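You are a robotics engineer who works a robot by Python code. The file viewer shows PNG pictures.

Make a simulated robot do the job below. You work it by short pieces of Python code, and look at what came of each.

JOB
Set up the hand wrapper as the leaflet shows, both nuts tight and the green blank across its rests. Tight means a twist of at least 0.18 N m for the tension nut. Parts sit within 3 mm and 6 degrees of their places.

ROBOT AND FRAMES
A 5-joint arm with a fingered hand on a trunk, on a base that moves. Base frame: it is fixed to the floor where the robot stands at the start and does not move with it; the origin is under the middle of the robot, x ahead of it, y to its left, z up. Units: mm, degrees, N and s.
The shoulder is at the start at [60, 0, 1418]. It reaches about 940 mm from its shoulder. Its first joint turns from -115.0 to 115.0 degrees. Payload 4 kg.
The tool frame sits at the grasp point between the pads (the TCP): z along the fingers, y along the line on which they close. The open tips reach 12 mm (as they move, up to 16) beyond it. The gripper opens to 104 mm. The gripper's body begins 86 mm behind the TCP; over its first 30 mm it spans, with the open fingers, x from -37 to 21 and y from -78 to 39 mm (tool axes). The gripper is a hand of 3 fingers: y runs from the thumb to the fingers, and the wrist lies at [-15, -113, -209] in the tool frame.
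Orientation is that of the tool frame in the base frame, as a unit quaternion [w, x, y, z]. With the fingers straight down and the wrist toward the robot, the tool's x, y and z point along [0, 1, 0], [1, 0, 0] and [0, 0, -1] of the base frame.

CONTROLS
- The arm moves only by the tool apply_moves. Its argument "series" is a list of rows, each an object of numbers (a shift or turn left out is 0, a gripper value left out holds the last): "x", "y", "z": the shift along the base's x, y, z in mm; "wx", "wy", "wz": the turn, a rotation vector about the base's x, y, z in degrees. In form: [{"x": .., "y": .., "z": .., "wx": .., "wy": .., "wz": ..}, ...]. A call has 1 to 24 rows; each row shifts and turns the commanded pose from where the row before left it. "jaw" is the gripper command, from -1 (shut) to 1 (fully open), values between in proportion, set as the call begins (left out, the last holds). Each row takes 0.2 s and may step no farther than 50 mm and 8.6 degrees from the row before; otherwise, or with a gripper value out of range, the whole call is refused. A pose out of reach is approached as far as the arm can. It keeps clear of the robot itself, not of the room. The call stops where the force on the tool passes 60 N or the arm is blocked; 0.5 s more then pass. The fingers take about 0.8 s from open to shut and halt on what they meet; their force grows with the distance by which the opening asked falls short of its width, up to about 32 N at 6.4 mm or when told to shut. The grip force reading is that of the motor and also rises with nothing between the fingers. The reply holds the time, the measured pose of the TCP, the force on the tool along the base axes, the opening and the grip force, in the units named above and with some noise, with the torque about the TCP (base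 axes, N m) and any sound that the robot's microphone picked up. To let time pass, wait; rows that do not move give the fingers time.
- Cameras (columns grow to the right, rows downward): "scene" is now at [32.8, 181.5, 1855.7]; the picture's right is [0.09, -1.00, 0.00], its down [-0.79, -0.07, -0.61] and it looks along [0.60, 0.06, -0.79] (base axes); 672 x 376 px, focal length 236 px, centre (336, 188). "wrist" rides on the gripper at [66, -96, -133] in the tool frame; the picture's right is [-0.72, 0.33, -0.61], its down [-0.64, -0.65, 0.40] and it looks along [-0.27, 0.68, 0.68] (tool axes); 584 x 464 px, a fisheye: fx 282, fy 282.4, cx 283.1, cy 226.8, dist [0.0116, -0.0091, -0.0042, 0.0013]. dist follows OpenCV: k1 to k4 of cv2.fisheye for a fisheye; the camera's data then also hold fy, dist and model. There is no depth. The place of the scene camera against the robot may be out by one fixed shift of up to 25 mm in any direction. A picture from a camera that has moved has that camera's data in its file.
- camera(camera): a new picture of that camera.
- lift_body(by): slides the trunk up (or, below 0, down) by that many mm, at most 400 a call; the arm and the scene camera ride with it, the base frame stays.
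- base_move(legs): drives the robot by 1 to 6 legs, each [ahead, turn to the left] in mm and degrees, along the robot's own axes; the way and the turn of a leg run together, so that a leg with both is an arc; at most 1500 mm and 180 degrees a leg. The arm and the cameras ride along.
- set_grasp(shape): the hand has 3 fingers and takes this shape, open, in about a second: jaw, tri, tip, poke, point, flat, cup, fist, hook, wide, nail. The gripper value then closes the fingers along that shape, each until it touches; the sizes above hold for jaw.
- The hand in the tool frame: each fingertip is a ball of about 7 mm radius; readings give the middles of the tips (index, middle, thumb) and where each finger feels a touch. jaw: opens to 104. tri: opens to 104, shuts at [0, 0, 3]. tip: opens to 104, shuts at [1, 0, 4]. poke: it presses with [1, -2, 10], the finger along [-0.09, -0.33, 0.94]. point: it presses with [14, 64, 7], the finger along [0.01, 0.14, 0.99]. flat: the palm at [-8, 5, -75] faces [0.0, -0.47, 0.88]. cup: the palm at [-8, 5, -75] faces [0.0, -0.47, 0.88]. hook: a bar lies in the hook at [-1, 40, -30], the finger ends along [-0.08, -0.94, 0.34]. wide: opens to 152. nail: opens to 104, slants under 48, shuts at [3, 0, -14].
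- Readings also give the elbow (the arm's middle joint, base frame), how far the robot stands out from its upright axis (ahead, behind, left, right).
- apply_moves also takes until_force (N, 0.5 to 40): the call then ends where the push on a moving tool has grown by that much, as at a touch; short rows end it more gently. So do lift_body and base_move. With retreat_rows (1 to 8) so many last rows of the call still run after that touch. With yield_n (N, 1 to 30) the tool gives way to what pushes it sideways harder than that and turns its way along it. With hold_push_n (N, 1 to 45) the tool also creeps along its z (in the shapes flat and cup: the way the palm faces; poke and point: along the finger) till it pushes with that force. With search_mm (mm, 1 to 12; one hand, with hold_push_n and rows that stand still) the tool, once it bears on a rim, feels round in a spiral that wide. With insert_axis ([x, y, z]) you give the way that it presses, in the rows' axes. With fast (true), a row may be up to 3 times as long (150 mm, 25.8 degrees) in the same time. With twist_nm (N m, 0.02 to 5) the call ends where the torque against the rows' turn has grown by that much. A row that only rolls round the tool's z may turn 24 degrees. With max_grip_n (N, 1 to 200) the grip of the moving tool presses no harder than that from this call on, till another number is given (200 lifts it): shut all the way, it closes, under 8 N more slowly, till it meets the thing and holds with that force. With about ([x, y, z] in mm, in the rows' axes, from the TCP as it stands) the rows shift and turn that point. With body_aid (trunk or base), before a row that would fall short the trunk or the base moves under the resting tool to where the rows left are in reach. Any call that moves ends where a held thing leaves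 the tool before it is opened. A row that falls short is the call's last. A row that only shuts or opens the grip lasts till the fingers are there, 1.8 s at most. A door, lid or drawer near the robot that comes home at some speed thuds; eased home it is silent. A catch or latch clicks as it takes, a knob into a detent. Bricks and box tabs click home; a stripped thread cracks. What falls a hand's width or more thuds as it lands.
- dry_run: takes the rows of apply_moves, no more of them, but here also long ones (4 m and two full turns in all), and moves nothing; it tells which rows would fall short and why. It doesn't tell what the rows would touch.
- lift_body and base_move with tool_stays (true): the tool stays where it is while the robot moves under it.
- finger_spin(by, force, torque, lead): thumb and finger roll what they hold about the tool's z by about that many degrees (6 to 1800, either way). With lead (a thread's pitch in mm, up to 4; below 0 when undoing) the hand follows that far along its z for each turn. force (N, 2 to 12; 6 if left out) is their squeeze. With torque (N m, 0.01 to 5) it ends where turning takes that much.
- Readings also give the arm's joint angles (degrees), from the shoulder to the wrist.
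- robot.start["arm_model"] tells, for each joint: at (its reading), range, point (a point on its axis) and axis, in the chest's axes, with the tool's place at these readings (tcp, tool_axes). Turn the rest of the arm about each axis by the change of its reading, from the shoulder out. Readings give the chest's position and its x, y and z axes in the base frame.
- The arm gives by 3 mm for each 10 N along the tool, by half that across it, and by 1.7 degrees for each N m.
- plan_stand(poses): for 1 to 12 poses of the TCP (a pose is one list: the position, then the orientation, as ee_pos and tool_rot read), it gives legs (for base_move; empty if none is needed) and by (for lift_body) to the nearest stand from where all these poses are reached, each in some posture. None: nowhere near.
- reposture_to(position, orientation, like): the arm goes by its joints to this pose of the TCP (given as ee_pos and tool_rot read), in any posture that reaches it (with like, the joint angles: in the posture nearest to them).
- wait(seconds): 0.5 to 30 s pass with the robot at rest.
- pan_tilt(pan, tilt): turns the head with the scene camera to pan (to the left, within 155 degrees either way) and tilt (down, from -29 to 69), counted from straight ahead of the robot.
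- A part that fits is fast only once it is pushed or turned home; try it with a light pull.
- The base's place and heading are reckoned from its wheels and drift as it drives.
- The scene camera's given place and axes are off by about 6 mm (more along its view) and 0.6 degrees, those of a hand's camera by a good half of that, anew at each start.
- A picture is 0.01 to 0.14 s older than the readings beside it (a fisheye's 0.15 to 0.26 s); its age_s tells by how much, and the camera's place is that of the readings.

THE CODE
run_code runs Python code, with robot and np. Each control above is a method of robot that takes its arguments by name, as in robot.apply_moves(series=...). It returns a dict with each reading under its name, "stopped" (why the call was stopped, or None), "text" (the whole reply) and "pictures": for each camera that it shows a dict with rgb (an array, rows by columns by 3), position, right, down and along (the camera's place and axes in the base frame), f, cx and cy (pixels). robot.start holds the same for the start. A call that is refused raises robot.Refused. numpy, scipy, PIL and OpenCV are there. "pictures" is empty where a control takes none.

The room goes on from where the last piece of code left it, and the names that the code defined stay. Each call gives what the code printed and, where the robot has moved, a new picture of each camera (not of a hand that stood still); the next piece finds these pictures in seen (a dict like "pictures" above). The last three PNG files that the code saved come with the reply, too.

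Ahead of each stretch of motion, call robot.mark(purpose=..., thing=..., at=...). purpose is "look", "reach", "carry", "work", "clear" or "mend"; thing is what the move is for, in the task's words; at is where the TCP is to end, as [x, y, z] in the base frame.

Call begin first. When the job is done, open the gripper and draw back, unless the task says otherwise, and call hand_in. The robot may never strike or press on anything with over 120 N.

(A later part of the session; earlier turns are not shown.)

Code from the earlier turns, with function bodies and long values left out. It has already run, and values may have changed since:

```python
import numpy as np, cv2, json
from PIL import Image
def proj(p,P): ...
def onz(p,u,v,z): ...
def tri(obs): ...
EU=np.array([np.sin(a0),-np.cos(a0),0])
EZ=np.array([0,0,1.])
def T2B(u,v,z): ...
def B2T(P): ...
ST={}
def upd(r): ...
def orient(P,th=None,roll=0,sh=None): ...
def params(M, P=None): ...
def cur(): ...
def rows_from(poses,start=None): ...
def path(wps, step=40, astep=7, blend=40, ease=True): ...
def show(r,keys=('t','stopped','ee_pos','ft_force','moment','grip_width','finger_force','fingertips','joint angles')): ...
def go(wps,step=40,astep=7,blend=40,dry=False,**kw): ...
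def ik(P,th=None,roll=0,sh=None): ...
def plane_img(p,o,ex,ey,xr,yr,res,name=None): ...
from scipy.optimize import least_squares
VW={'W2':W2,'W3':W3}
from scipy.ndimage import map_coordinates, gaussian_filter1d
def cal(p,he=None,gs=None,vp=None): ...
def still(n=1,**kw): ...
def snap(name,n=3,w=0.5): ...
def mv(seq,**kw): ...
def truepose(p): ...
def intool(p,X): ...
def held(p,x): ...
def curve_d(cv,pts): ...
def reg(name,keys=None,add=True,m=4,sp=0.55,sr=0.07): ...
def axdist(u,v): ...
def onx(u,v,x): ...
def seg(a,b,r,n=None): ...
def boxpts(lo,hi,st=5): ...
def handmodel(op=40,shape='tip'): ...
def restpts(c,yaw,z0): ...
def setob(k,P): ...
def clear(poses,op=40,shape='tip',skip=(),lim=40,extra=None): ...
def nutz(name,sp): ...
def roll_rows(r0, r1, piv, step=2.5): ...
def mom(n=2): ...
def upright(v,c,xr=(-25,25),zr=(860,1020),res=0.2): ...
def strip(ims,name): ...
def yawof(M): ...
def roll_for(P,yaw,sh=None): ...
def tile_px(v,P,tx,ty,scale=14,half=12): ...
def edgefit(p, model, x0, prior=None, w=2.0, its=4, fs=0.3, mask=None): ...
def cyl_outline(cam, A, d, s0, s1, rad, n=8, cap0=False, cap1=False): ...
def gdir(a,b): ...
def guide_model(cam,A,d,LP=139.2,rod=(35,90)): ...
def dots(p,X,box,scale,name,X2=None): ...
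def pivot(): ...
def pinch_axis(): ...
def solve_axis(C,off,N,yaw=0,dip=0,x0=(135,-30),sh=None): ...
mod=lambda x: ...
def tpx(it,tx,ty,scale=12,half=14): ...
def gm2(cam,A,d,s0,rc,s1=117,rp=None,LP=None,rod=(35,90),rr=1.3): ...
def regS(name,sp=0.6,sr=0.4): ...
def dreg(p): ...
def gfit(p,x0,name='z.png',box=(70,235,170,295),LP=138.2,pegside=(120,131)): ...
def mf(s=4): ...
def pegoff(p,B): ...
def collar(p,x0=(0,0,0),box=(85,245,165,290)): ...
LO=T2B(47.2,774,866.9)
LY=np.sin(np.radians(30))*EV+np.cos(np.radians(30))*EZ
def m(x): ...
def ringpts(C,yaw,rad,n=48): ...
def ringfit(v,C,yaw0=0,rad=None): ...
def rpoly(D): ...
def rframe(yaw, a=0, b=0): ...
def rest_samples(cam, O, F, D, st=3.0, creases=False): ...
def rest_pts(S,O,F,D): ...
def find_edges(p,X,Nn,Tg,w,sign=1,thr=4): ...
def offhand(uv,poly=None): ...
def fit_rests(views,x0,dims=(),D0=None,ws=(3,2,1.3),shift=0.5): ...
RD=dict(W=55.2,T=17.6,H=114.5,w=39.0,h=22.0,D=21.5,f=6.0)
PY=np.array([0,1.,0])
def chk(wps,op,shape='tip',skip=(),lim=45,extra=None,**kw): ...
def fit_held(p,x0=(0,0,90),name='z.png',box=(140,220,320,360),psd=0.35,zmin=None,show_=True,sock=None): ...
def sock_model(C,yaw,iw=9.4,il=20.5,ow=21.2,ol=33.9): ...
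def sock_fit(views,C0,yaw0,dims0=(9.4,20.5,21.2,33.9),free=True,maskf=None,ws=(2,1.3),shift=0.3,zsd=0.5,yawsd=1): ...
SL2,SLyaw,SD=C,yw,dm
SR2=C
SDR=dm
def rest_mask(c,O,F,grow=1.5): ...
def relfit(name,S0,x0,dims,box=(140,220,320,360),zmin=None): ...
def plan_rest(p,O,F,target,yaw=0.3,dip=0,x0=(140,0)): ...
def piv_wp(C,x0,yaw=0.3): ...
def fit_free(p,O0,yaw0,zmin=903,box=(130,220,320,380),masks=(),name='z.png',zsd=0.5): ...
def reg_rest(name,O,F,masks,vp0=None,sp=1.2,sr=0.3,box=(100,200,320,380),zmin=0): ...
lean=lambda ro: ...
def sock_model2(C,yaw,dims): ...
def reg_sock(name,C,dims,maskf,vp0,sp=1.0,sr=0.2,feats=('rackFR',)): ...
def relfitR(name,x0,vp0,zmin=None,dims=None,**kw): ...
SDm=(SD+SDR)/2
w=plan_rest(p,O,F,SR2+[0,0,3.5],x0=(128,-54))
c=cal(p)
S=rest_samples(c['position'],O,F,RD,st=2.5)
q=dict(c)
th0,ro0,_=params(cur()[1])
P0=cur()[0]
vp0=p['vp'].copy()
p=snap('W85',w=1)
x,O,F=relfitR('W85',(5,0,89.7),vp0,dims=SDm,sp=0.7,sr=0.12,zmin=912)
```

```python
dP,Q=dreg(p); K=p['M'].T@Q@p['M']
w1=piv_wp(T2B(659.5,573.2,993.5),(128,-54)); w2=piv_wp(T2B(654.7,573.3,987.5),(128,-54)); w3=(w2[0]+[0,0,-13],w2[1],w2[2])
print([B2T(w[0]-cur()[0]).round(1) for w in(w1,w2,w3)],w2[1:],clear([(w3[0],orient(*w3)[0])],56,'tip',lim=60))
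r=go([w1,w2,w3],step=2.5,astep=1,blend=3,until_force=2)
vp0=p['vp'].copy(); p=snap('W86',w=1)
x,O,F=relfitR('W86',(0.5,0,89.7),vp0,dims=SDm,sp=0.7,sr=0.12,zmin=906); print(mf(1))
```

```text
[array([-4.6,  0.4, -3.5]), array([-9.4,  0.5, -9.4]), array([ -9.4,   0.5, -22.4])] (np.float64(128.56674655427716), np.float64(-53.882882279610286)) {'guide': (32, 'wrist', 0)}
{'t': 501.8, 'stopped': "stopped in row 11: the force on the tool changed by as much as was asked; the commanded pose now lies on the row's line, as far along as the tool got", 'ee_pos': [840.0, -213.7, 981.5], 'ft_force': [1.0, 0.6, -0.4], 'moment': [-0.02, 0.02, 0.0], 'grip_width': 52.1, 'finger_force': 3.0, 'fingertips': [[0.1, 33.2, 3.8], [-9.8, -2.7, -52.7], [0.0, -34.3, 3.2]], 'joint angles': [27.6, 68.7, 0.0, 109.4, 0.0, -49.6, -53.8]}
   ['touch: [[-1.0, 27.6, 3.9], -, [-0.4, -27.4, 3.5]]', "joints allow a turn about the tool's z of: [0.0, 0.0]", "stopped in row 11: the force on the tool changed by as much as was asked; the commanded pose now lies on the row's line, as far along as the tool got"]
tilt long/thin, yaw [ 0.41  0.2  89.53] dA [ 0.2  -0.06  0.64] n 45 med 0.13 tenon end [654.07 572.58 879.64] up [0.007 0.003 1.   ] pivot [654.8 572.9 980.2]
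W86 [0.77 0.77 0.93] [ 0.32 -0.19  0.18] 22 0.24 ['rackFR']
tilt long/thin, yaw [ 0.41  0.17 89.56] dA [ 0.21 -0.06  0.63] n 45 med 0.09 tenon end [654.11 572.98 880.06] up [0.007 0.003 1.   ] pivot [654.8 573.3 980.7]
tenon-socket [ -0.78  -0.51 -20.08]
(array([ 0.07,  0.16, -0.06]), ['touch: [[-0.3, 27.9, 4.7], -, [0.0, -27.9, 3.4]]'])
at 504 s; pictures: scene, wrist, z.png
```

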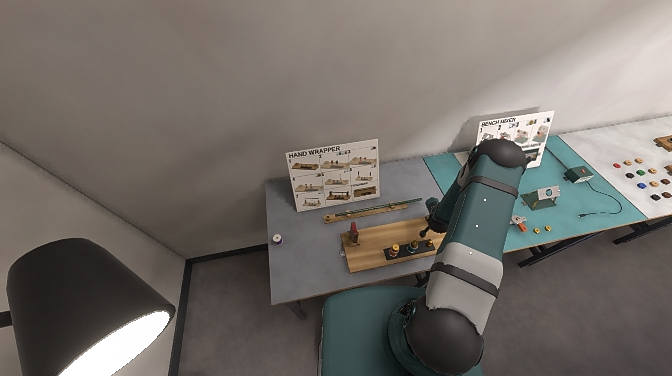

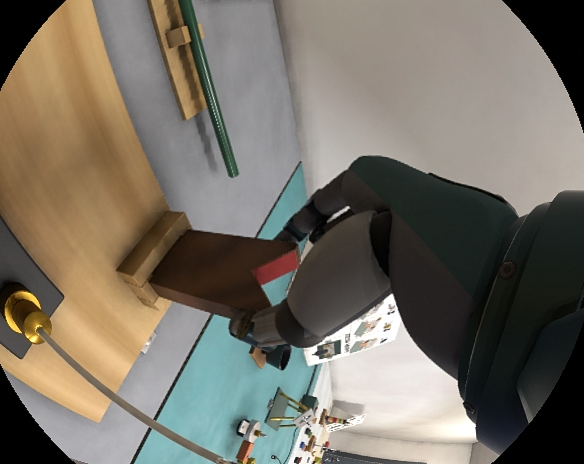

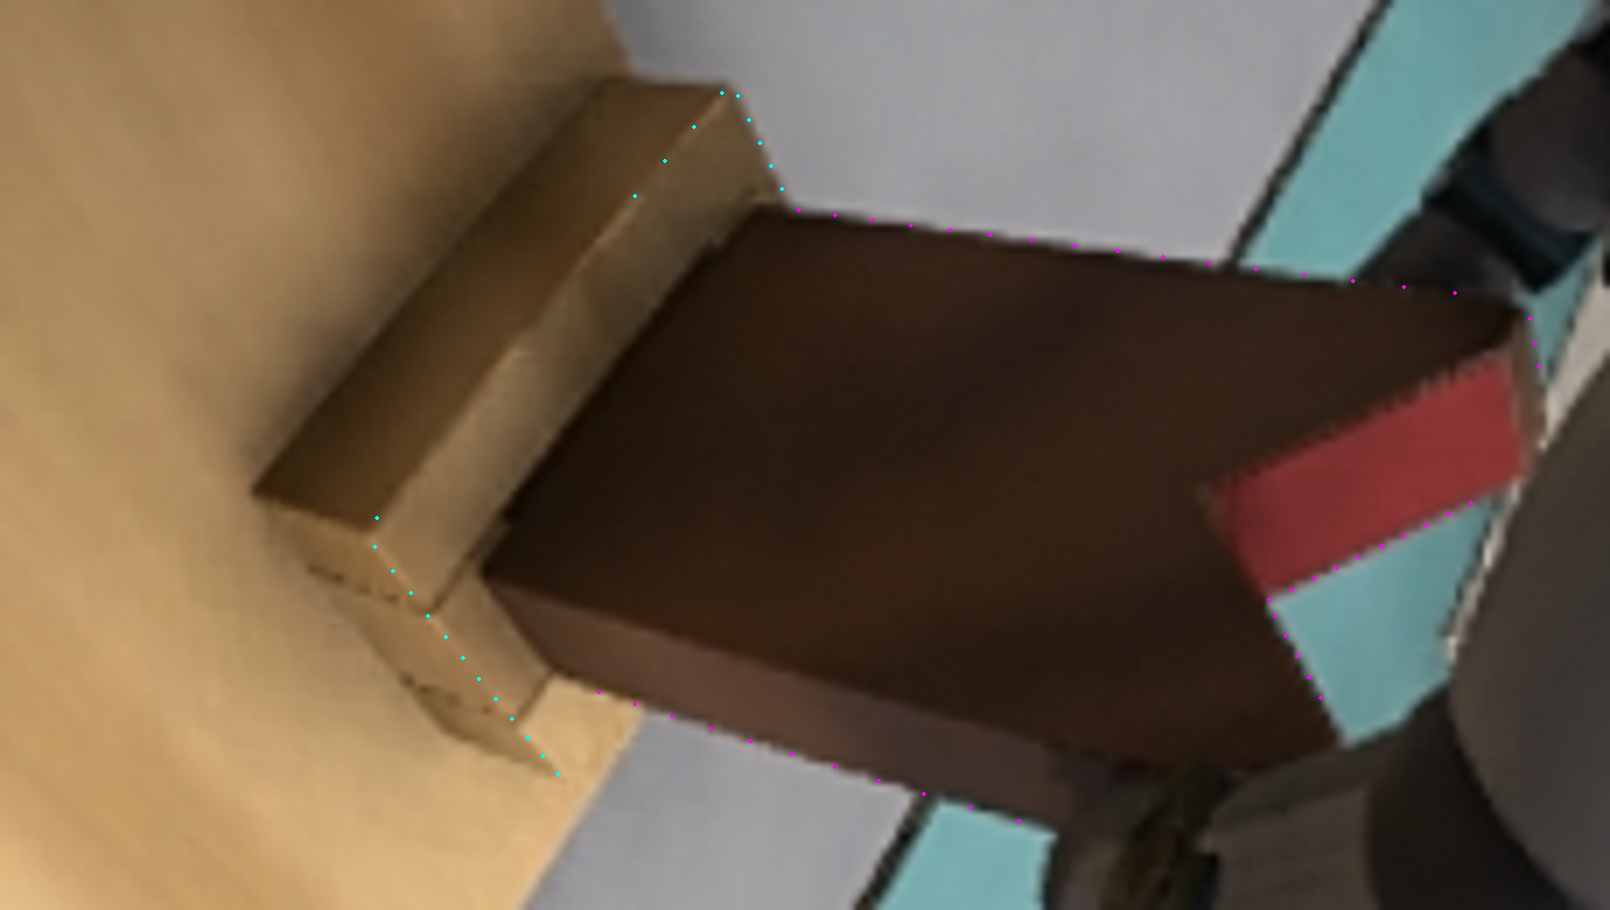

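```python
robot.mark(purpose='work',thing='rest',at=(cur()[0]+[0,0,-2]).round(1).tolist())
r=mv([(0,0,-0.3),(0,0,-0.3)],jaw=-1,max_grip_n=22)
r=mv([(0,0,-1)]*8,until_force=10)
print(mf(0.6))
vp0=p['vp'].copy(); p=snap('W87',w=0)
x,O,F=relfitR('W87',(0.5,0,89.7),vp0,dims=SDm,sp=0.7,sr=0.12,zmin=906)
def gam(p,box,sc,g=0.55,top=200): return Image.fromarray(np.clip((np.asarray(p['rgb'],float)/top)**g*255,0,255).astype(np.uint8)).crop(box).resize(((box[2]-box[0])*sc,(box[3]-box[1])*sc),Image.BICUBIC)
strip([gam(VW['W86'],(130,215,200,310),10),gam(p,(130,215,200,310),10)],'g1.png')
```

```text
{'t': 504.7, 'stopped': None, 'ee_pos': [840.3, -212.9, 981.7], 'ft_force': [0.8, -0.5, 3.2], 'moment': [0.01, -0.06, -0.05], 'grip_width': 47.7, 'finger_force': 21.6, 'fingertips': [[0.9, 31.0, 3.8], [-9.5, -2.9, -57.5], [-0.3, -33.6, 3.6]], 'joint angles': [27.6, 68.8, 0.0, 109.4, 0.0, -49.8, -53.7]}
   ['touch: [[0.5, 27.8, 4.1], -, [0.1, -27.9, 3.0]]', "joints allow a turn about the tool's z of: [0.0, 0.0]"]
{'t': 506.8, 'stopped': "stopped in row 8: the force on the tool changed by as much as was asked; the commanded pose now lies on the row's line, as far along as the tool got", 'ee_pos': [840.8, -214.1, 981.9], 'ft_force': [0.1, -0.3, 3.7], 'moment': [-0.02, -0.02, -0.04], 'grip_width': 46.9, 'finger_force': 21.9, 'fingertips': [[0.9, 31.0, 3.8], [-9.3, -2.5, -58.9], [0.4, -33.2, 2.9]], 'joint angles': [27.6, 68.9, 0.0, 109.4, 0.0, -50.2, -53.9]}
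   ['touch: [[0.5, 28.3, 3.7], -, [1.0, -27.6, 3.4]]', "joints allow a turn about the tool's z of: [0.0, 0.0]", "stopped in row 8: the force on the tool changed by as much as was asked; the commanded pose now lies on the row's line, as far along as the tool got"]
(array([ 0.65, -0.09,  5.05]), ['touch: [[1.3, 27.6, 3.8], -, [1.0, -28.1, 3.1]]'])
tilt long/thin, yaw [ 0.19  0.17 90.19] dA [-0.49  0.07  0.57] n 44 med 0.12 tenon end [654.52 573.29 880.66] up [0.003 0.003 1.   ] pivot [654.8 573.6 981.3]
W87 [0.33 0.57 0.41] [ 0.27 -0.1   0.17] 24 0.23 ['rackFR']
tilt long/thin, yaw [ 0.26  0.21 90.19] dA [-0.5   0.06  0.58] n 44 med 0.13 tenon end [653.85 572.94 879.85] up [0.004 0.004 1.   ] pivot [654.3 573.3 980.4]
tenon-socket [ -1.04  -0.55 -20.29]
at 507 s; pictures: scene, wrist, z.png, g1.png
```

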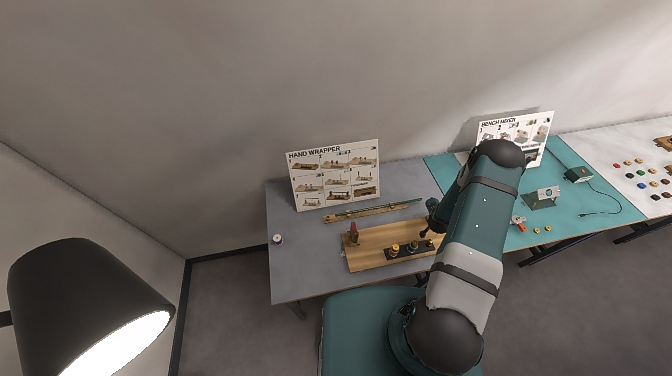

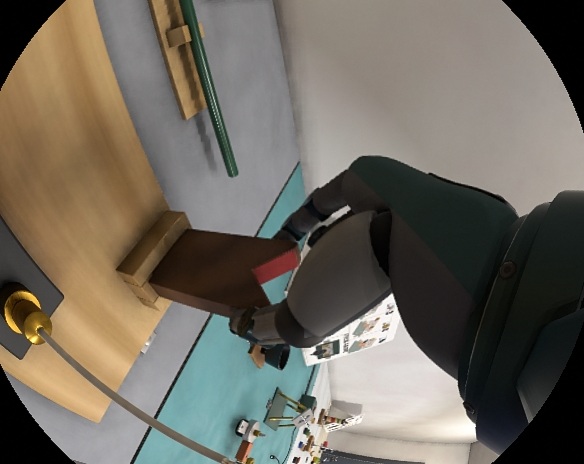

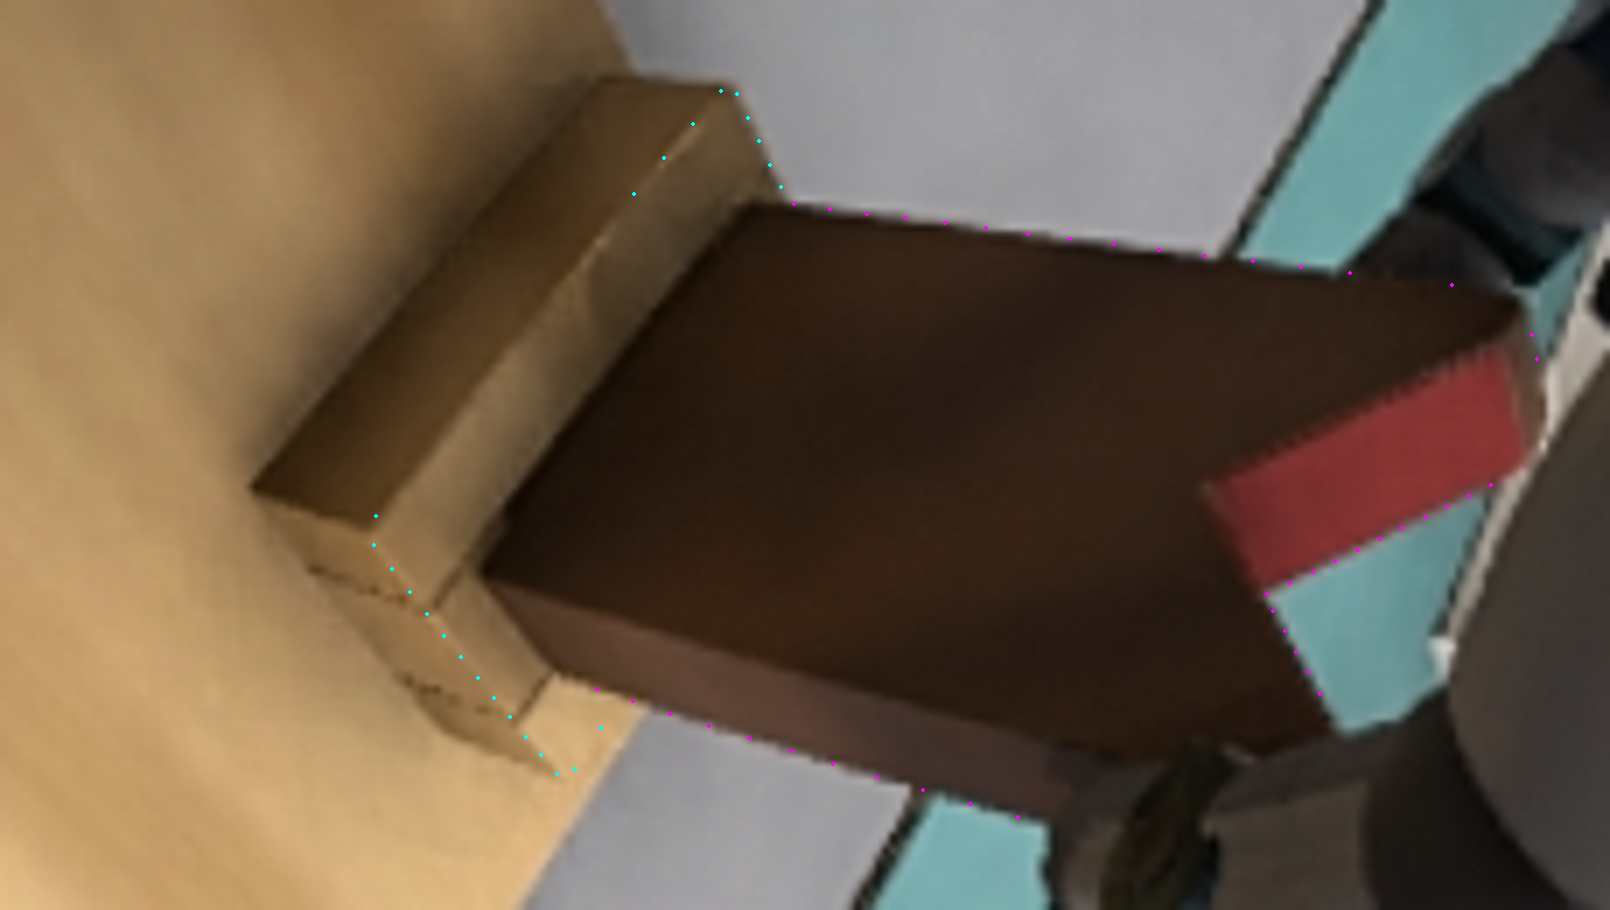

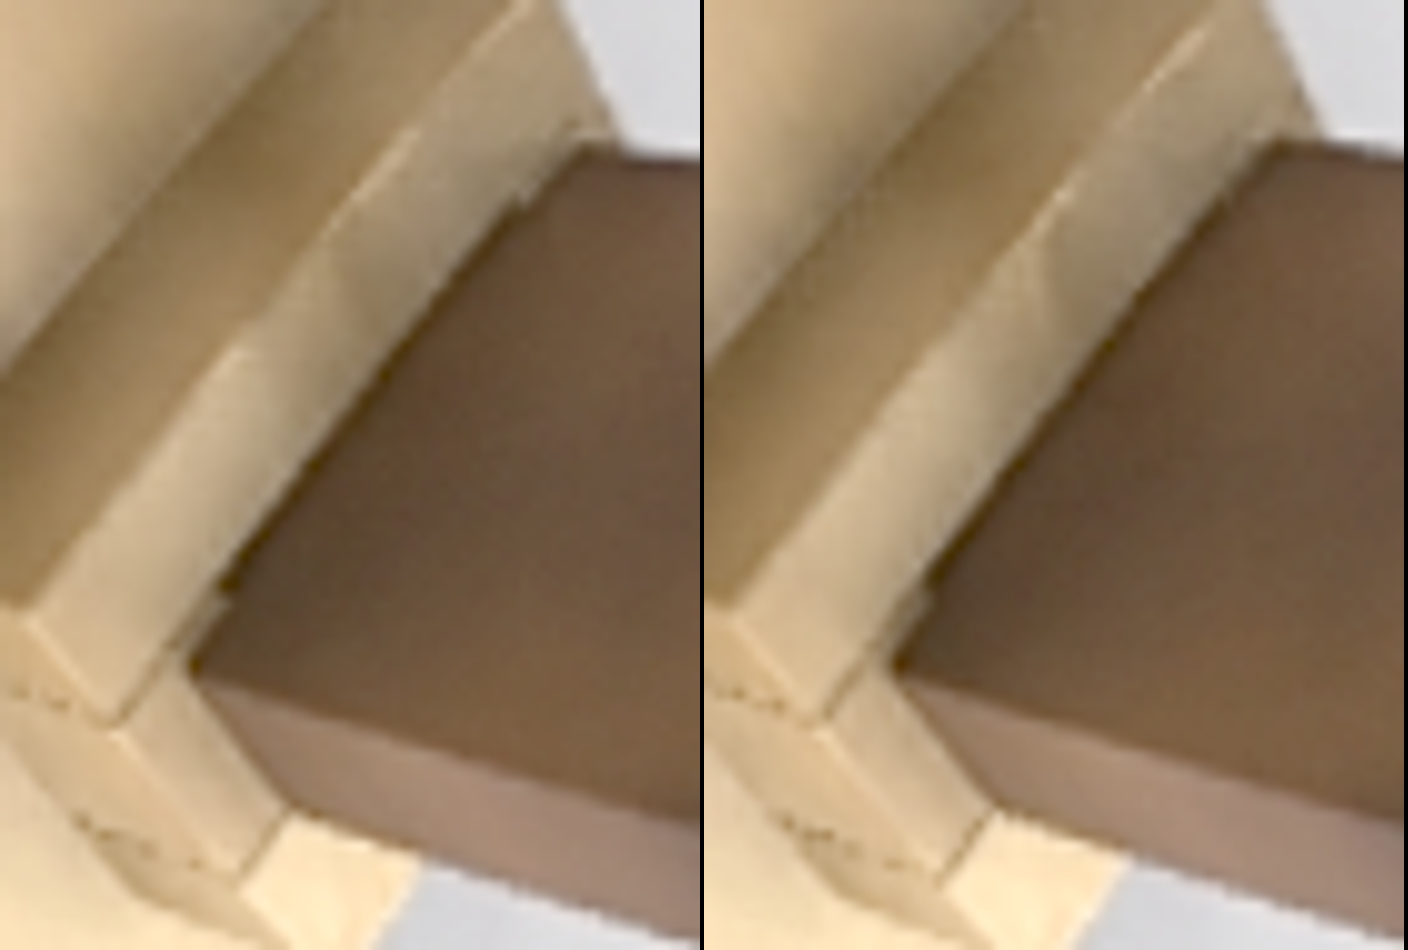

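```python
setob('far',restpts((654.9,573.5),89.7,878.5))
def blank_pts(cam,x,n=30):
    # x: uL,vL,zL,uR,vR,zR,rL,rR
    A,B=T2B(*x[:3]),T2B(*x[3:6]); Ln=np.linalg.norm(B-A); d=(B-A)/Ln; X=[];Nn=[];Tg=[]
    v=cam-A; v=v-d*(v@d); D=np.linalg.norm(v); v/=D; e=np.cross(d,v)
    for t in np.linspace(0.015,0.985,n):
        rad=x[6]+t*(x[7]-x[6]); c_=rad/D
        for sg in(1,-1): nn=v*c_+sg*e*np.sqrt(1-c_*c_); X.append(A+d*Ln*t+rad*nn); Nn.append(nn); Tg.append(d)
    for E_,sg,rad in((A,-1,x[6]),(B,1,x[7])):
        side=v if (cam-E_)@(d*sg)<0 else -v
        for a in np.radians(np.linspace(-45,45,7)):
            nn=side*np.cos(a)+e*np.sin(a); X.append(E_+rad*nn); Nn.append(d*sg); Tg.append(np.cross(d,nn))
    return np.array(X),np.array(Nn),np.array(Tg)
def green_edges(p,X,Nn,Tg,w):
    im=np.asarray(p['rgb'],float); q=dict(p); q['rgb']=np.repeat(im[...,:1],3,-1)
    E,n,wt=find_edges(q,X,Nn,Tg,w,sign=1,thr=8)
    ins=E-n*1.5; col=np.stack([map_coordinates(im[...,c],[ins[:,1],ins[:,0]],order=1,mode='nearest') for c in range(3)],-1)
    return E,n,wt*((col[:,1]-col[:,0])>6)
def fit_blank(views,x0,ws=(4,3,2,1.5,1.3),prior=None,shift=0.4,mask=None):
    x=np.r_[x0,np.zeros(2*len(views))]
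    for w in ws:
        data=[]
        for v in views:
            c=cal(VW[v]); X,Nn,Tg=blank_pts(c['position'],x); E,n,wt=green_edges(c,X,Nn,Tg,w); wt*=offhand(E,mask); data.append((c,E,n,wt))
        f=lambda y:np.r_[np.concatenate([((proj(c,blank_pts(c['position'],y)[0])+y[8+2*i:10+2*i]-E)*n).sum(1)*wt/0.3 for i,(c,E,n,wt) in enumerate(data)]),y[8:]/shift*3,[] if prior is None else prior(y)]
        so=least_squares(f,x,loss='cauchy',f_scale=1.5,max_nfev=15); x=so.x
    print(x[:8].round(2),'len',np.linalg.norm(x[3:6]-x[:3]).round(2),[(v,int((d[3]>0).sum()),int((d[3][-14:-7]>0).sum()),int((d[3][-7:]>0).sum())) for v,d in zip(views,data)],x[8:].round(1))
    return x[:8],data
L_,e=tri([(cal(VW['W50']),23,147.5),(cal(VW['W51']),229,337),(cal(VW['W79']),208.5,199.5),(cal(VW['W70']),160.5,8)]); print(B2T(L_).round(1),e)
R_,e=tri([(cal(VW['W50']),319.5,152.7),(cal(VW['W51']),441.5,434),(cal(VW['W79']),402.5,360),(cal(VW['W58']),200,175),(cal(VW['W87']),234,176)]); print(B2T(R_).round(1),e)
xb,data=fit_blank(['W50','W51','W55','W74','W79','W58','W69','W87','W84','W14','W3','W28'],np.r_[B2T(L_),B2T(R_),5.5,4.5])
```

```text
[222.  705.3 888.4] [[0.4, -0.1], [0.4, 0.2], [0.5, -0.5], [-0.9, -0.4]]
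[659.9 700.7 890.5] [[-0.2, -0.1], [-0.5, 0.2], [0.1, -0.0], [0.6, 0.7], [-0.1, -0.7]]
[220.98 705.4  887.59 658.64 701.76 887.79   5.66   5.65] len 437.68 [('W50', 71, 6, 7), ('W51', 66, 0, 7), ('W55', 68, 1, 7), ('W74', 44, 7, 7), ('W79', 44, 7, 7), ('W58', 42, 0, 7), ('W69', 43, 0, 7), ('W87', 28, 0, 7), ('W84', 30, 0, 7), ('W14', 48, 6, 0), ('W3', 72, 7, 7), ('W28', 9, 0, 0)] [-0.1  0.1 -0.1  0.1  0.1  0.  -0.1 -0.1 -0.3  0.   0.5 -0.5  0.3 -0.1
  1.   0.1  0.9  0.  -0.1  0.   0.2 -0.2 -0.   0. ]
at 507 s; pictures: none, as the robot has not moved
```

```python
o=[]
for v in VW:
    c=cal(VW[v]); Xs=[LO+u*EU+55*LY for u in (295,350,405)]; uv=proj(c,np.array(Xs))
    if all(8<a<575 and 8<b<455 and np.hypot(a-283,b-227)<298 for a,b in uv) and offhand(uv).all(): o.append((round(float(np.linalg.norm(uv[2]-uv[0])/110),2),v))
print(sorted(o)[::-1])
vs=[v for s,v in sorted(o)[::-1]][:40]
pick=[v for v in ['W3','W50','W14','W19','W48','W70','W20','W13'] if v in vs][:4]
ims=[plane_img(cal(VW[v]),LO,EU,LY,(275,425),(20,80),0.11) for v in pick]
out=Image.new('RGB',(ims[0].width,sum(i.height for i in ims[:3])))
for j,i in enumerate(ims[:3]): out.paste(i,(0,j*i.height))
out.save('g1.png'); print(pick)
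```

```text
[(0.72, 'W38'), (0.72, 'W37'), (0.71, 'W36'), (0.71, 'W35'), (0.71, 'W22'), (0.7, 'W34'), (0.7, 'W20'), (0.69, 'W9'), (0.69, 'W14'), (0.68, 'W19'), (0.67, 'W50'), (0.67, 'W49'), (0.67, 'W48'), (0.67, 'W47'), (0.67, 'W18'), (0.66, 'W8'), (0.66, 'W46'), (0.65, 'W45'), (0.64, 'W13'), (0.6, 'W2'), (0.58, 'W70')]
['W50', 'W14', 'W19', 'W48']
at 507 s; pictures: g1.png
```

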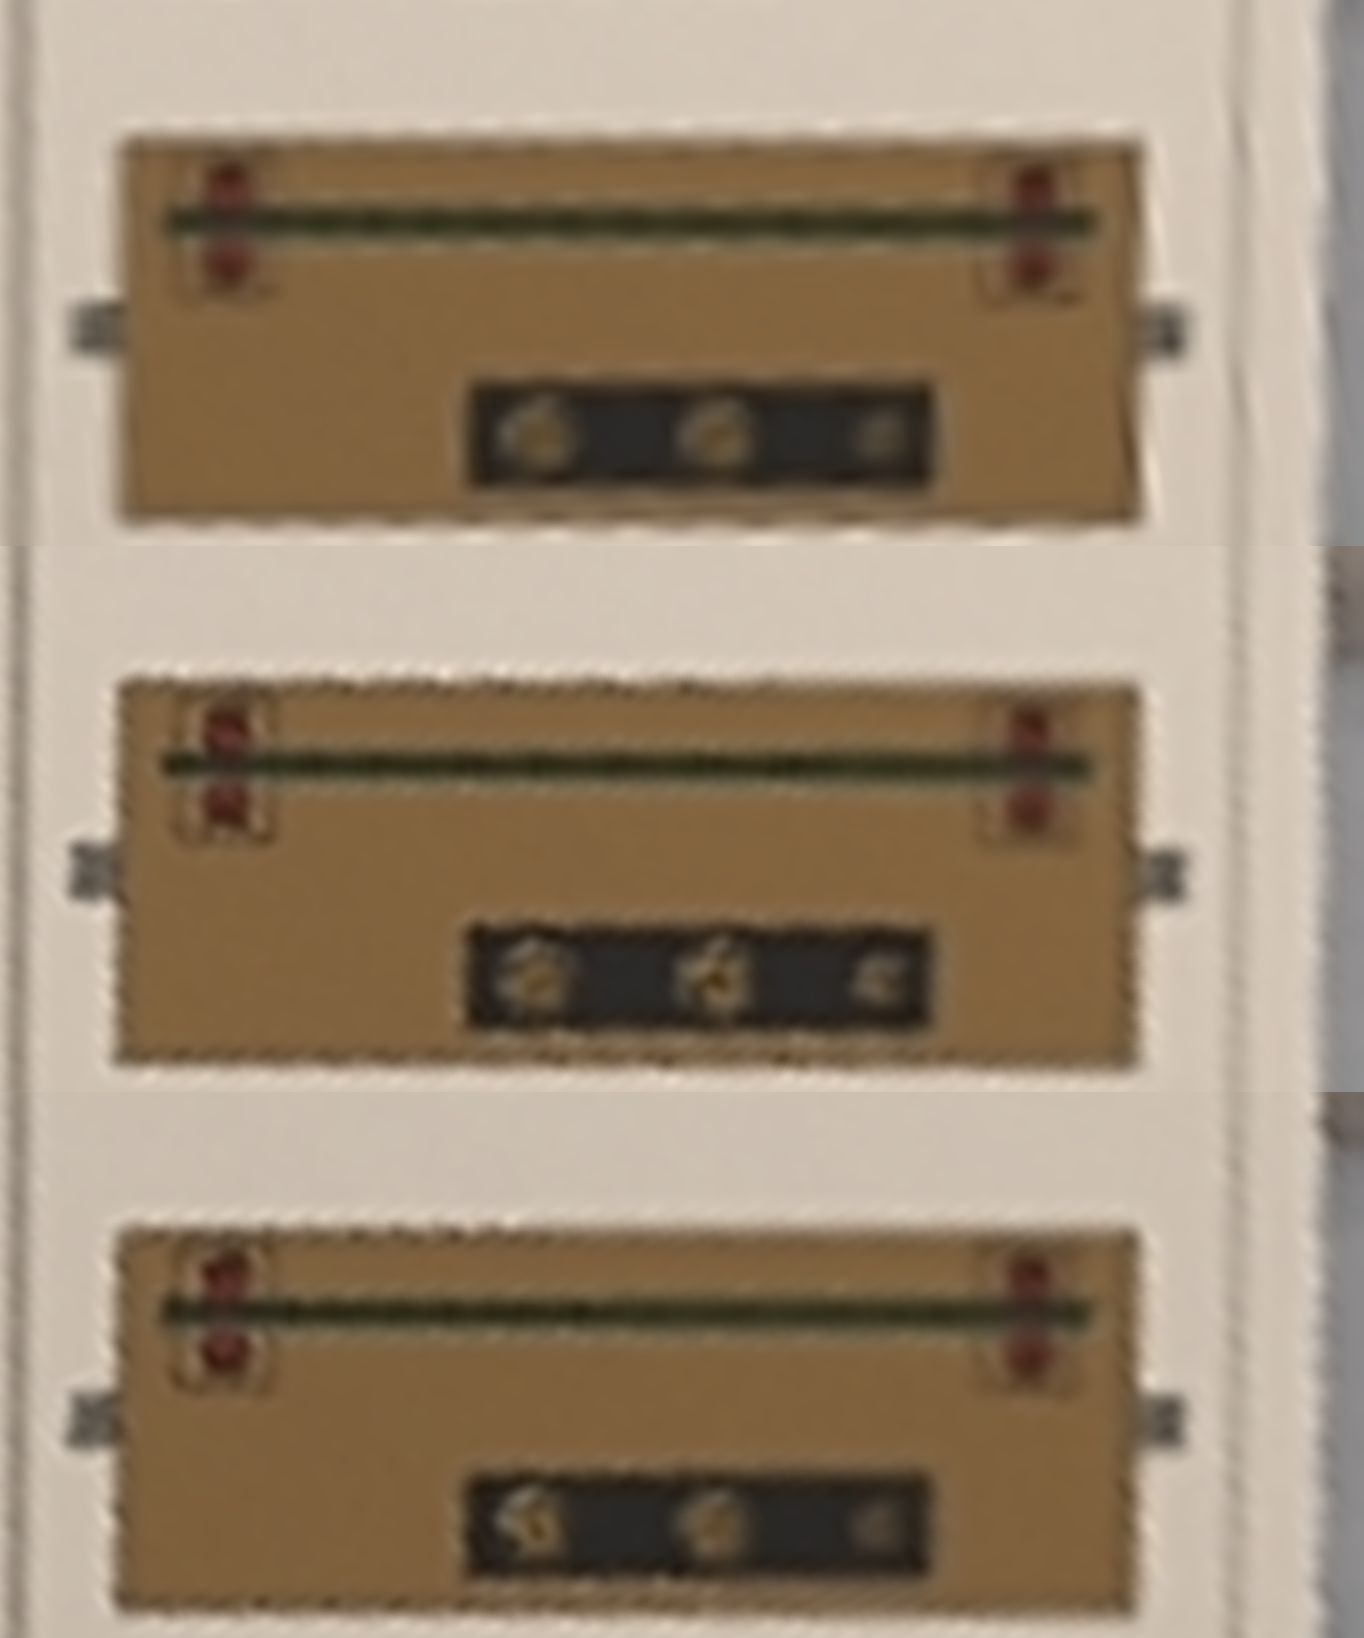

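```python
BC=T2B(440.3,703.6,887.7); PJ=np.array([-2.5,-0.3,3.2])
Pb,thb,rob=solve_axis(BC,PJ,PY,yaw=0.48,x0=(140,-20)); print(B2T(Pb).round(1),thb,rob,ik(Pb,thb,rob))
P0,M0=cur(); th0,ro0,_=params(M0)
wps=[(P0+T2B(-22,0,42),th0,ro0),(T2B(560,640,1045),135,-40),(Pb+[0,0,62],thb,rob)]
ok=chk(wps,76,blend=60,lim=60)
print(clear([(Pb+[0,0,62],orient(Pb,thb,rob)[0])],104,'jaw',lim=80),clear([(Pb,orient(Pb,thb,rob)[0])],40,'jaw',lim=80))
if ok:
    robot.mark(purpose='clear',thing='rest',at=wps[0][0].round(1).tolist())
    r=still(1,jaw=0.45,max_grip_n=5)
    ps=path(wps,blend=60); rows=rows_from(ps)
    robot.mark(purpose='reach',thing='green blank',at=Pb.round(1).tolist())
    r=go(wps,blend=60)
    r=upd(robot.set_grasp(shape='jaw')); show(r)
    p=snap('W88'); reg('W88',['rackFL','rackFR','leafBL','boardBL','purple'])
```

```text
[437.2 703.9 890.3] 141.2804269554261 -19.940697617510747 [ 18.1  80.1  90.4 -29.2 -19.9]
9 q2 57.4 70.0 elbow 99.0 116.0 wrist -50.3 -27.7 {'guide': (37, 'palm', 0), 'far': (9, 'fingers', 0), 'leaflet': (54, 'fingers', 8), 'blank': (55, 'thumb', 8)}
{'leaflet': (42, 'fingers', 0), 'blank': (64, 'thumb', 0)} {'leaflet': (35, 'fingers', 0), 'blank': (9, 'thumb', 0), 'near': (47, 'cam', 0)}
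{'t': 509.9, 'stopped': None, 'ee_pos': [840.9, -215.4, 981.2], 'ft_force': [-0.9, 0.2, -1.0], 'moment': [-0.03, -0.01, 0.01], 'grip_width': 79.4, 'finger_force': 0.0, 'fingertips': [[-0.2, 44.9, 4.1], [-9.2, -3.8, -47.8], [0.4, -46.2, 2.7]], 'joint angles': [27.7, 68.8, 0.0, 109.6, 0.0, -50.3, -53.9]}
   ['mean force: [0.11, 0.23, 0.18]', "joints allow a turn about the tool's z of: [0.0, 0.0]"]
{'t': 512.1, 'stopped': None, 'ee_pos': [829.7, 40.9, 950.7], 'ft_force': [-0.1, 0.1, 1.2], 'moment': [-0.03, -0.02, -0.01], 'grip_width': 79.2, 'finger_force': 0.1, 'fingertips': [[-0.2, 44.9, 4.1], [-9.5, -3.7, -47.0], [0.4, -46.2, 2.7]], 'joint angles': [3.2, 70.0, 0.0, 98.7, 0.0, -27.2, -19.7]}
   ["joints allow a turn about the tool's z of: [0.0, 0.0]"]
{'t': 513.0, 'stopped': None, 'ee_pos': [829.6, 41.1, 950.8], 'ft_force': [-0.2, -0.2, -0.2], 'moment': [0.01, -0.02, -0.01], 'grip_width': 100.9, 'finger_force': 0.0, 'fingertips': [[5.0, 55.8, 2.9], [-10.5, 55.2, 3.1], [0.1, -58.9, 2.0]], 'joint angles': [3.2, 70.0, 0.0, 98.8, 0.0, -27.3, -19.7]}
reg W88 [-0.03 -0.07 -0.06] [ 0.    0.01 -0.  ] {'rackFR': [-0.0, 0.0]}
at 514 s; pictures: scene, wrist
```

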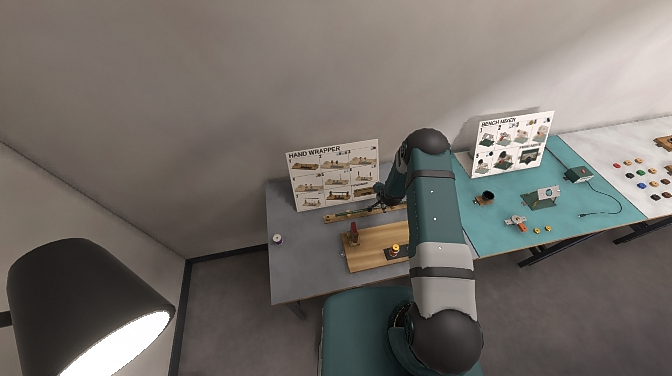

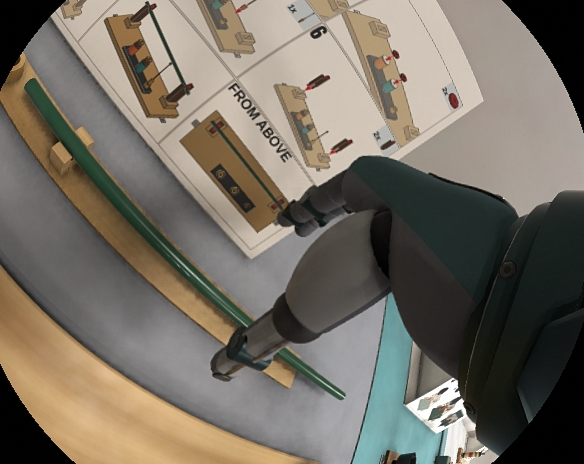

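```python
HPJ=np.array([(205,370),(228,335),(270,305),(285,270),(270,215),(352,152),(420,160),(520,200),(584,180),(584,464),(460,464),(455,380),(390,300),(330,345),(270,365),(235,390),(210,385)],np.float32).reshape(-1,1,2)
pr=lambda y:np.r_[(y[2]-y[5])/0.1,(y[6]-y[7])/0.05]
xb2,data=fit_blank(['W88','W50','W51','W55','W74','W79','W14','W3','W11','W12','W22'],xb,prior=pr)
xb3,data=fit_blank(['W88'],xb2,prior=lambda y:np.r_[pr(y),(y[2]-xb2[2])/0.1],shift=0.01,mask=HPJ)
c=cal(p); X=blank_pts(c['position'],xb3)[0]
strip([dots(c,X,(10,62,70,122),11,None),dots(c,X,(300,355,360,415),11,None)],'g1.png')
c5=cal(VW['W50']); print(B2T(onz(c5,70.5,156,880)).round(),B2T(onz(c5,234,154,880)).round())
```

```text
[220.98 705.77 887.09 659.21 702.16 887.06   5.65   5.61] len 438.25 [('W88', 65, 7, 7), ('W50', 71, 6, 7), ('W51', 65, 0, 7), ('W55', 68, 1, 7), ('W74', 44, 7, 7), ('W79', 44, 7, 7), ('W14', 48, 6, 0), ('W3', 72, 7, 7), ('W11', 40, 0, 7), ('W12', 41, 0, 7), ('W22', 55, 0, 7)] [ 0.3  0.2 -0.2 -0.1 -0.1  0.3  0.1  0.2  0.  -0.1 -0.2  0.  -0.1 -0.3
  0.3 -0.1 -0.1 -1.   0.   0.   0.1 -0.1]
[221.64 705.98 887.09 658.86 702.02 887.09   5.55   5.55] len 437.24 [('W88', 64, 7, 7)] [ 0. -0.]
[286. 693. 880.] [504. 694. 880.]
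at 514 s; pictures: g1.png
```

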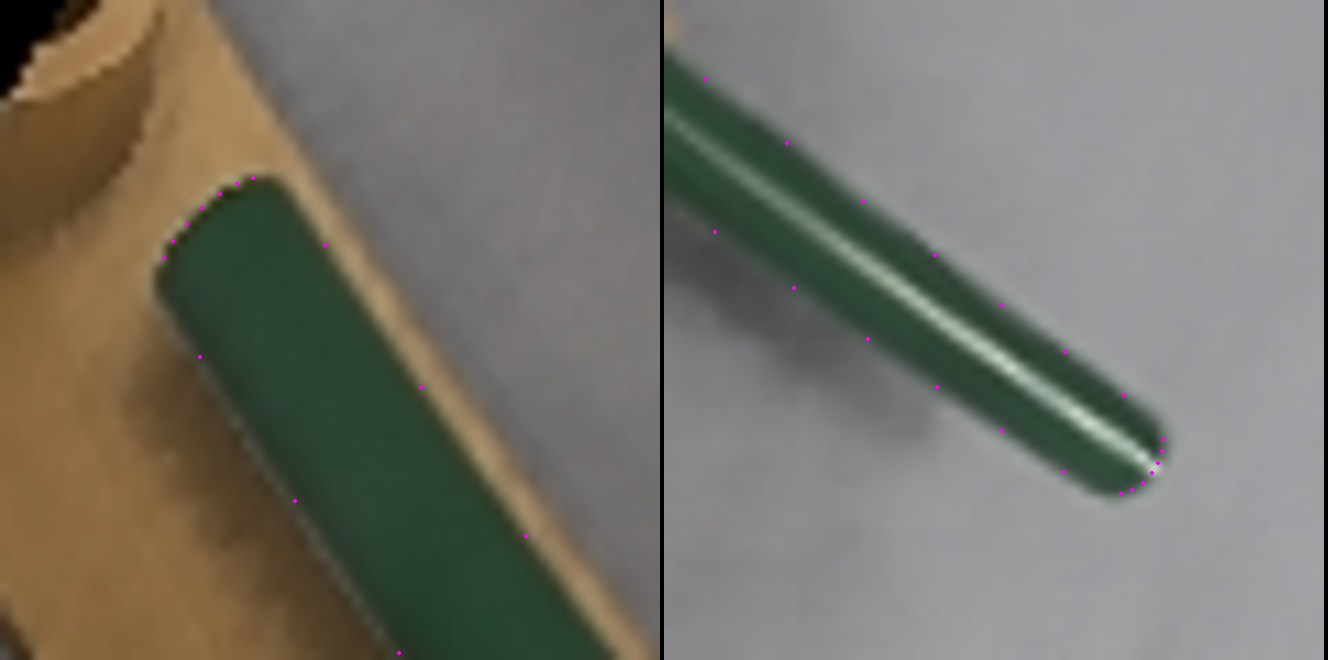

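```python
BC=T2B(440.15,704.0,887.1); PJ=np.array([-1.5,-0.3,3.2])
dP,Q=dreg(p); K=p['M'].T@Q@p['M']
Pb,thb,rob=solve_axis(BC+[0,0,-0.5]-dP,K@PJ,K@PY,yaw=0.47,x0=(140,-20))
r=go([(cur()[0]+Pb-p['P']+[0,0,14],thb,rob)],step=20,jaw=-0.35)
r=go([(Pb,thb,rob)],step=5,until_force=3)
p=snap('W89'); reg('W89',['rackFL','rackFR','leafBL'])
HPJ2=np.array([(228,315),(240,290),(262,262),(262,240),(300,205),(352,152),(420,160),(520,200),(584,180),(584,464),(460,464),(455,380),(390,300),(330,345),(270,345),(232,335)],np.float32).reshape(-1,1,2)
xb4,data=fit_blank(['W89'],xb2,prior=lambda y:np.r_[(y[6:8]-5.62)/0.02,(np.linalg.norm(y[3:6]-y[:3])-437.7)/0.3,(y[:6]-xb2[:6])/1.0],shift=0.01,mask=HPJ2)
Bc=T2B(*(xb4[:3]+xb4[3:6])/2); print(intool(p,Bc).round(2),intool(p,BC).round(2),[B2T(held(p,t)).round(1) for t in ST['fingertips']])
```

```text
{'t': 514.8, 'stopped': None, 'ee_pos': [827.9, 36.7, 903.6], 'ft_force': [-0.4, 0.2, -0.9], 'moment': [-0.01, 0.02, -0.03], 'grip_width': 42.5, 'finger_force': 0.7, 'fingertips': [[6.1, 27.1, 4.0], [-11.4, 27.2, 3.8], [-0.5, -27.7, 2.9]], 'joint angles': [3.5, 77.5, 0.0, 93.1, 0.0, -29.0, -20.0]}
   ["joints allow a turn about the tool's z of: [0.0, 0.0]"]
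{'t': 516.0, 'stopped': None, 'ee_pos': [827.5, 36.0, 887.6], 'ft_force': [-0.3, -0.1, -0.5], 'moment': [-0.01, -0.03, 0.03], 'grip_width': 34.3, 'finger_force': 0.1, 'fingertips': [[5.8, 24.6, 5.0], [-10.9, 24.4, 4.1], [-0.2, -24.7, 3.4]], 'joint angles': [3.6, 80.2, 0.0, 90.8, 0.0, -29.9, -20.0]}
   ["joints allow a turn about the tool's z of: [0.0, 0.0]"]
reg W89 [0.22 0.03 0.41] [-0.02 -0.03 -0.  ] {'rackFR': [0.2, 0.0]}
[221.35 705.66 888.09 659.07 702.16 887.62   5.63   5.62] len 437.73 [('W89', 48, 0, 7)] [ 0. -0.]
[-1.48  0.21  1.09] [-1.25  0.3   1.82] [array([434.2, 728.4, 882.6]), array([450.3, 728. , 887. ]), array([439.2, 679. , 885.2])]
at 517 s; pictures: scene, wrist
```

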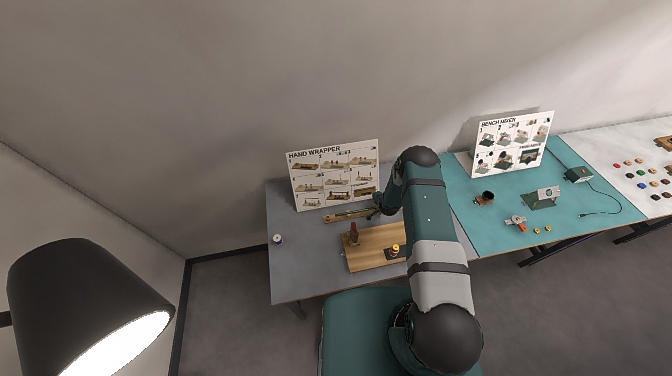

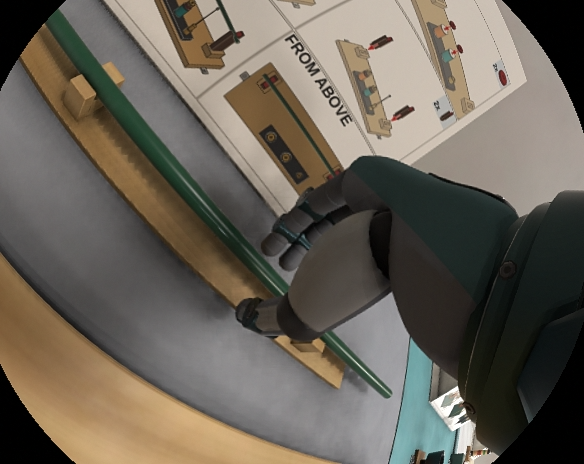

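```python
r=mv([(0,0,1.4),(0,0,0),(0,0,0),(0,0,0),(0,0,0),(0,0,0)],jaw=-1,max_grip_n=5)
p=snap('W90',w=0.8); reg('W90',['rackFL','rackFR','leafBL']); print(mf(0.5))
xb4,data=fit_blank(['W90'],xb2,prior=lambda y:np.r_[(y[6:8]-5.62)/0.02,(np.linalg.norm(y[3:6]-y[:3])-437.7)/0.3,(y[:6]-xb2[:6])/1.0],shift=0.01,mask=HPJ2)
Bc=T2B(*(xb4[:3]+xb4[3:6])/2); print(intool(p,Bc).round(2),intool(p,BC).round(2),[B2T(held(p,t)).round(1) for t in ST['fingertips']],ST['grip_width'])
```

```text
{'t': 518.2, 'stopped': None, 'ee_pos': [828.4, 35.9, 889.6], 'ft_force': [1.3, 2.5, 0.4], 'moment': [-0.01, -0.01, 0.03], 'grip_width': 7.0, 'finger_force': 5.0, 'fingertips': [[5.7, 10.4, 3.9], [-11.2, 10.2, 3.6], [-0.6, -12.1, 1.9]], 'joint angles': [3.6, 79.9, 0.0, 91.0, 0.0, -29.9, -20.0]}
   ['mean force: [0.82, 0.54, 0.1]', 'touch: [[6.0, 5.7, 3.4], [-11.1, 5.2, 3.8], [0.6, -6.7, 3.1]]', "joints allow a turn about the tool's z of: [0.0, 0.0]"]
reg W90 [-0.08  0.75  0.22] [ 0.01 -0.03  0.05] {'rackFR': [0.1, -0.3]}
(array([-0.22,  2.84, -0.2 ]), ['touch: [[5.9, 4.9, 3.7], [-10.2, 4.8, 5.4], [0.4, -5.9, 2.1]]'])
[221.43 704.8  887.54 659.15 701.55 887.56   5.63   5.62] len 437.74 [('W90', 50, 0, 7)] [ 0. -0.]
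[-0.77 -1.76  2.88] [-0.53 -0.94  3.3 ] [array([434.3, 715.4, 885.2]), array([450.7, 716.4, 888.8]), array([439.6, 692.7, 886.9])] 8.8
at 519 s; pictures: scene, wrist
```

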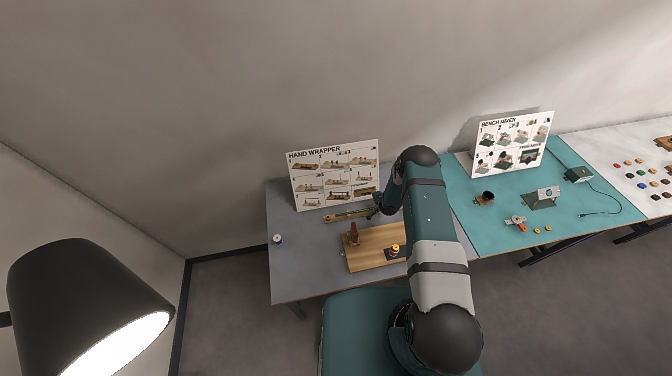

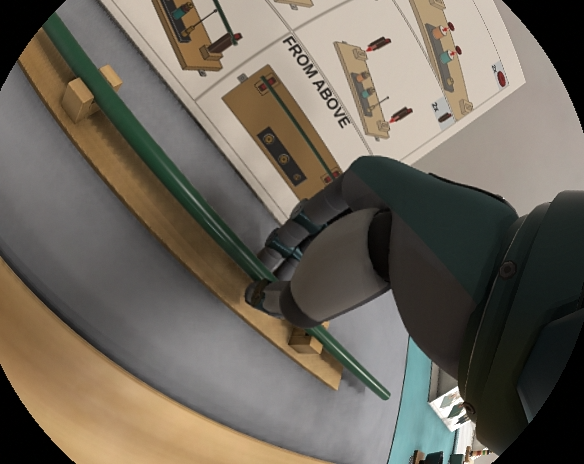

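```python
Pt,Mt=truepose(p); BT=intool(p,BC+T2B(0,-0.5,0.3)); 
ax=T2B(*(xb4[3:6]-xb4[:3])); ax/=np.linalg.norm(ax); AXT=Mt.T@ax; NB=Mt.T@np.cross(EZ,ax); print(BT.round(2),AXT.round(3),NB.round(3))
VM=(SL2+SR2)/2; VM[2]=0; print(B2T(VM))
def blank_wp(C,x0=(140,-25),axt=None,bt=None,dP=np.zeros(3),yaw=-0.27):
    axt=AXT if axt is None else axt; bt=BT if bt is None else bt
    def pose(x):
        P=np.array(C)-dP
        for _ in range(4): M,_a=orient(P,x[0],x[1]); P=np.array(C)-dP-M@bt
        return P,M
    def f(x):
        P,M=pose(x); a=B2T(M@axt); return [np.degrees(np.arctan2(a[1],a[0]))-yaw,np.degrees(M[2,1])]
    so=least_squares(f,x0); P,M=pose(so.x); return (P,so.x[0],so.x[1]),B2T(M@axt)
P0,M0=cur(); th0,ro0,_=params(M0)
w2,a2=blank_wp(T2B(448,672,1048),yaw=-0.4); w3,a3=blank_wp(VM+[0,0,1048]); w4,a4=blank_wp(VM+[0,0,1022]); print(a2,a3,w4[1:])
wps=[(P0+T2B(0,1.0,12),th0,ro0),(P0+T2B(0,1.0,60),th0,ro0),w2,w3,w4]
exb=np.c_[BT+np.linspace(-220,220,90)[:,None]*AXT,np.full(90,6)]
ok=chk(wps,12,'jaw',skip=('blank',),extra=exb,lim=60,step=28,astep=4,blend=45)
ps=path(wps,step=28,astep=4,blend=45); print([clear([q],12,'jaw',('blank',),30,exb) for q in ps[5:]])
```

```text
[-0.6  -1.44  3.  ] [-0.977  0.001  0.215] [0.002 1.    0.005]
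[464.68616629 574.40261315   0.        ]
[ 0.99965853 -0.00697905  0.02518174] [ 0.99384998 -0.00468344  0.11063584] (np.float64(139.12689078705097), np.float64(-29.438899753815235))
11 q2 50.6 78.0 elbow 92.5 129.7 wrist -44.3 -27.8 {'leaflet': (53, 'fingers', 0), 'near': (-1, 'held', 10), 'far': (41, 'held', 10)}
[{}, {}, {}, {'near': (28, 'held', 0)}, {'near': (13, 'held', 0)}, {'near': (-1, 'held', 0)}]
at 519 s; pictures: none, as the robot has not moved
```

```python
w2,_=blank_wp(T2B(448,672,1053),yaw=-0.4); w3,_=blank_wp(VM+[0,0,1053]); w4,_=blank_wp(VM+[0,0,1027])
wps=[(P0+T2B(0,1.0,12),th0,ro0),(P0+T2B(0,1.0,60),th0,ro0),w2,w3,w4]
robot.mark(purpose='carry',thing='green blank',at=blank_wp(VM+[0,0,980])[0][0].round(1).tolist())
r=go([wps[0]],step=5)
r=go(wps[1:],step=26,astep=4,blend=45)
p=snap('W91',w=1.5); reg('W91',['rackFL','rackFR','leafBL','boardBL','purple']); print(mf(1))
Image.fromarray(p['rgb']).resize((1168,928),Image.BICUBIC).save('g1.png')
```

```text
{'t': 520.7, 'stopped': None, 'ee_pos': [827.3, 36.2, 903.6], 'ft_force': [0.3, -0.1, 1.1], 'moment': [0.01, 0.03, 0.01], 'grip_width': 9.3, 'finger_force': 4.9, 'fingertips': [[5.7, 10.4, 3.9], [-11.5, 10.1, 4.5], [-0.3, -13.3, 2.7]], 'joint angles': [3.6, 77.7, 0.0, 93.0, 0.0, -29.7, -19.9]}
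   ['touch: [[5.6, 5.3, 3.6], [-9.7, 3.8, 5.0], [0.4, -7.3, 3.3]]', "joints allow a turn about the tool's z of: [0.0, 0.0]"]
{'t': 523.7, 'stopped': None, 'ee_pos': [737.7, -58.2, 1029.1], 'ft_force': [0.9, -0.5, -0.8], 'moment': [0.03, 0.02, -0.01], 'grip_width': 8.7, 'finger_force': 5.2, 'fingertips': [[5.7, 10.4, 3.9], [-11.5, 10.1, 4.5], [-1.3, -12.8, 1.8]], 'joint angles': [10.6, 54.0, 0.0, 128.9, 0.0, -43.6, -29.8]}
   ['touch: [[4.5, 4.5, 3.2], [-11.1, 5.4, 5.8], [-1.1, -6.5, 2.9]]', "joints allow a turn about the tool's z of: [0.0, 0.0]"]
no features
(array([ 0.2 , -0.29, -0.47]), ['touch: [[5.6, 5.4, 3.9], [-11.0, 5.1, 6.7], [0.2, -6.7, 2.4]]'])
at 526 s; pictures: scene, wrist, g1.png
```

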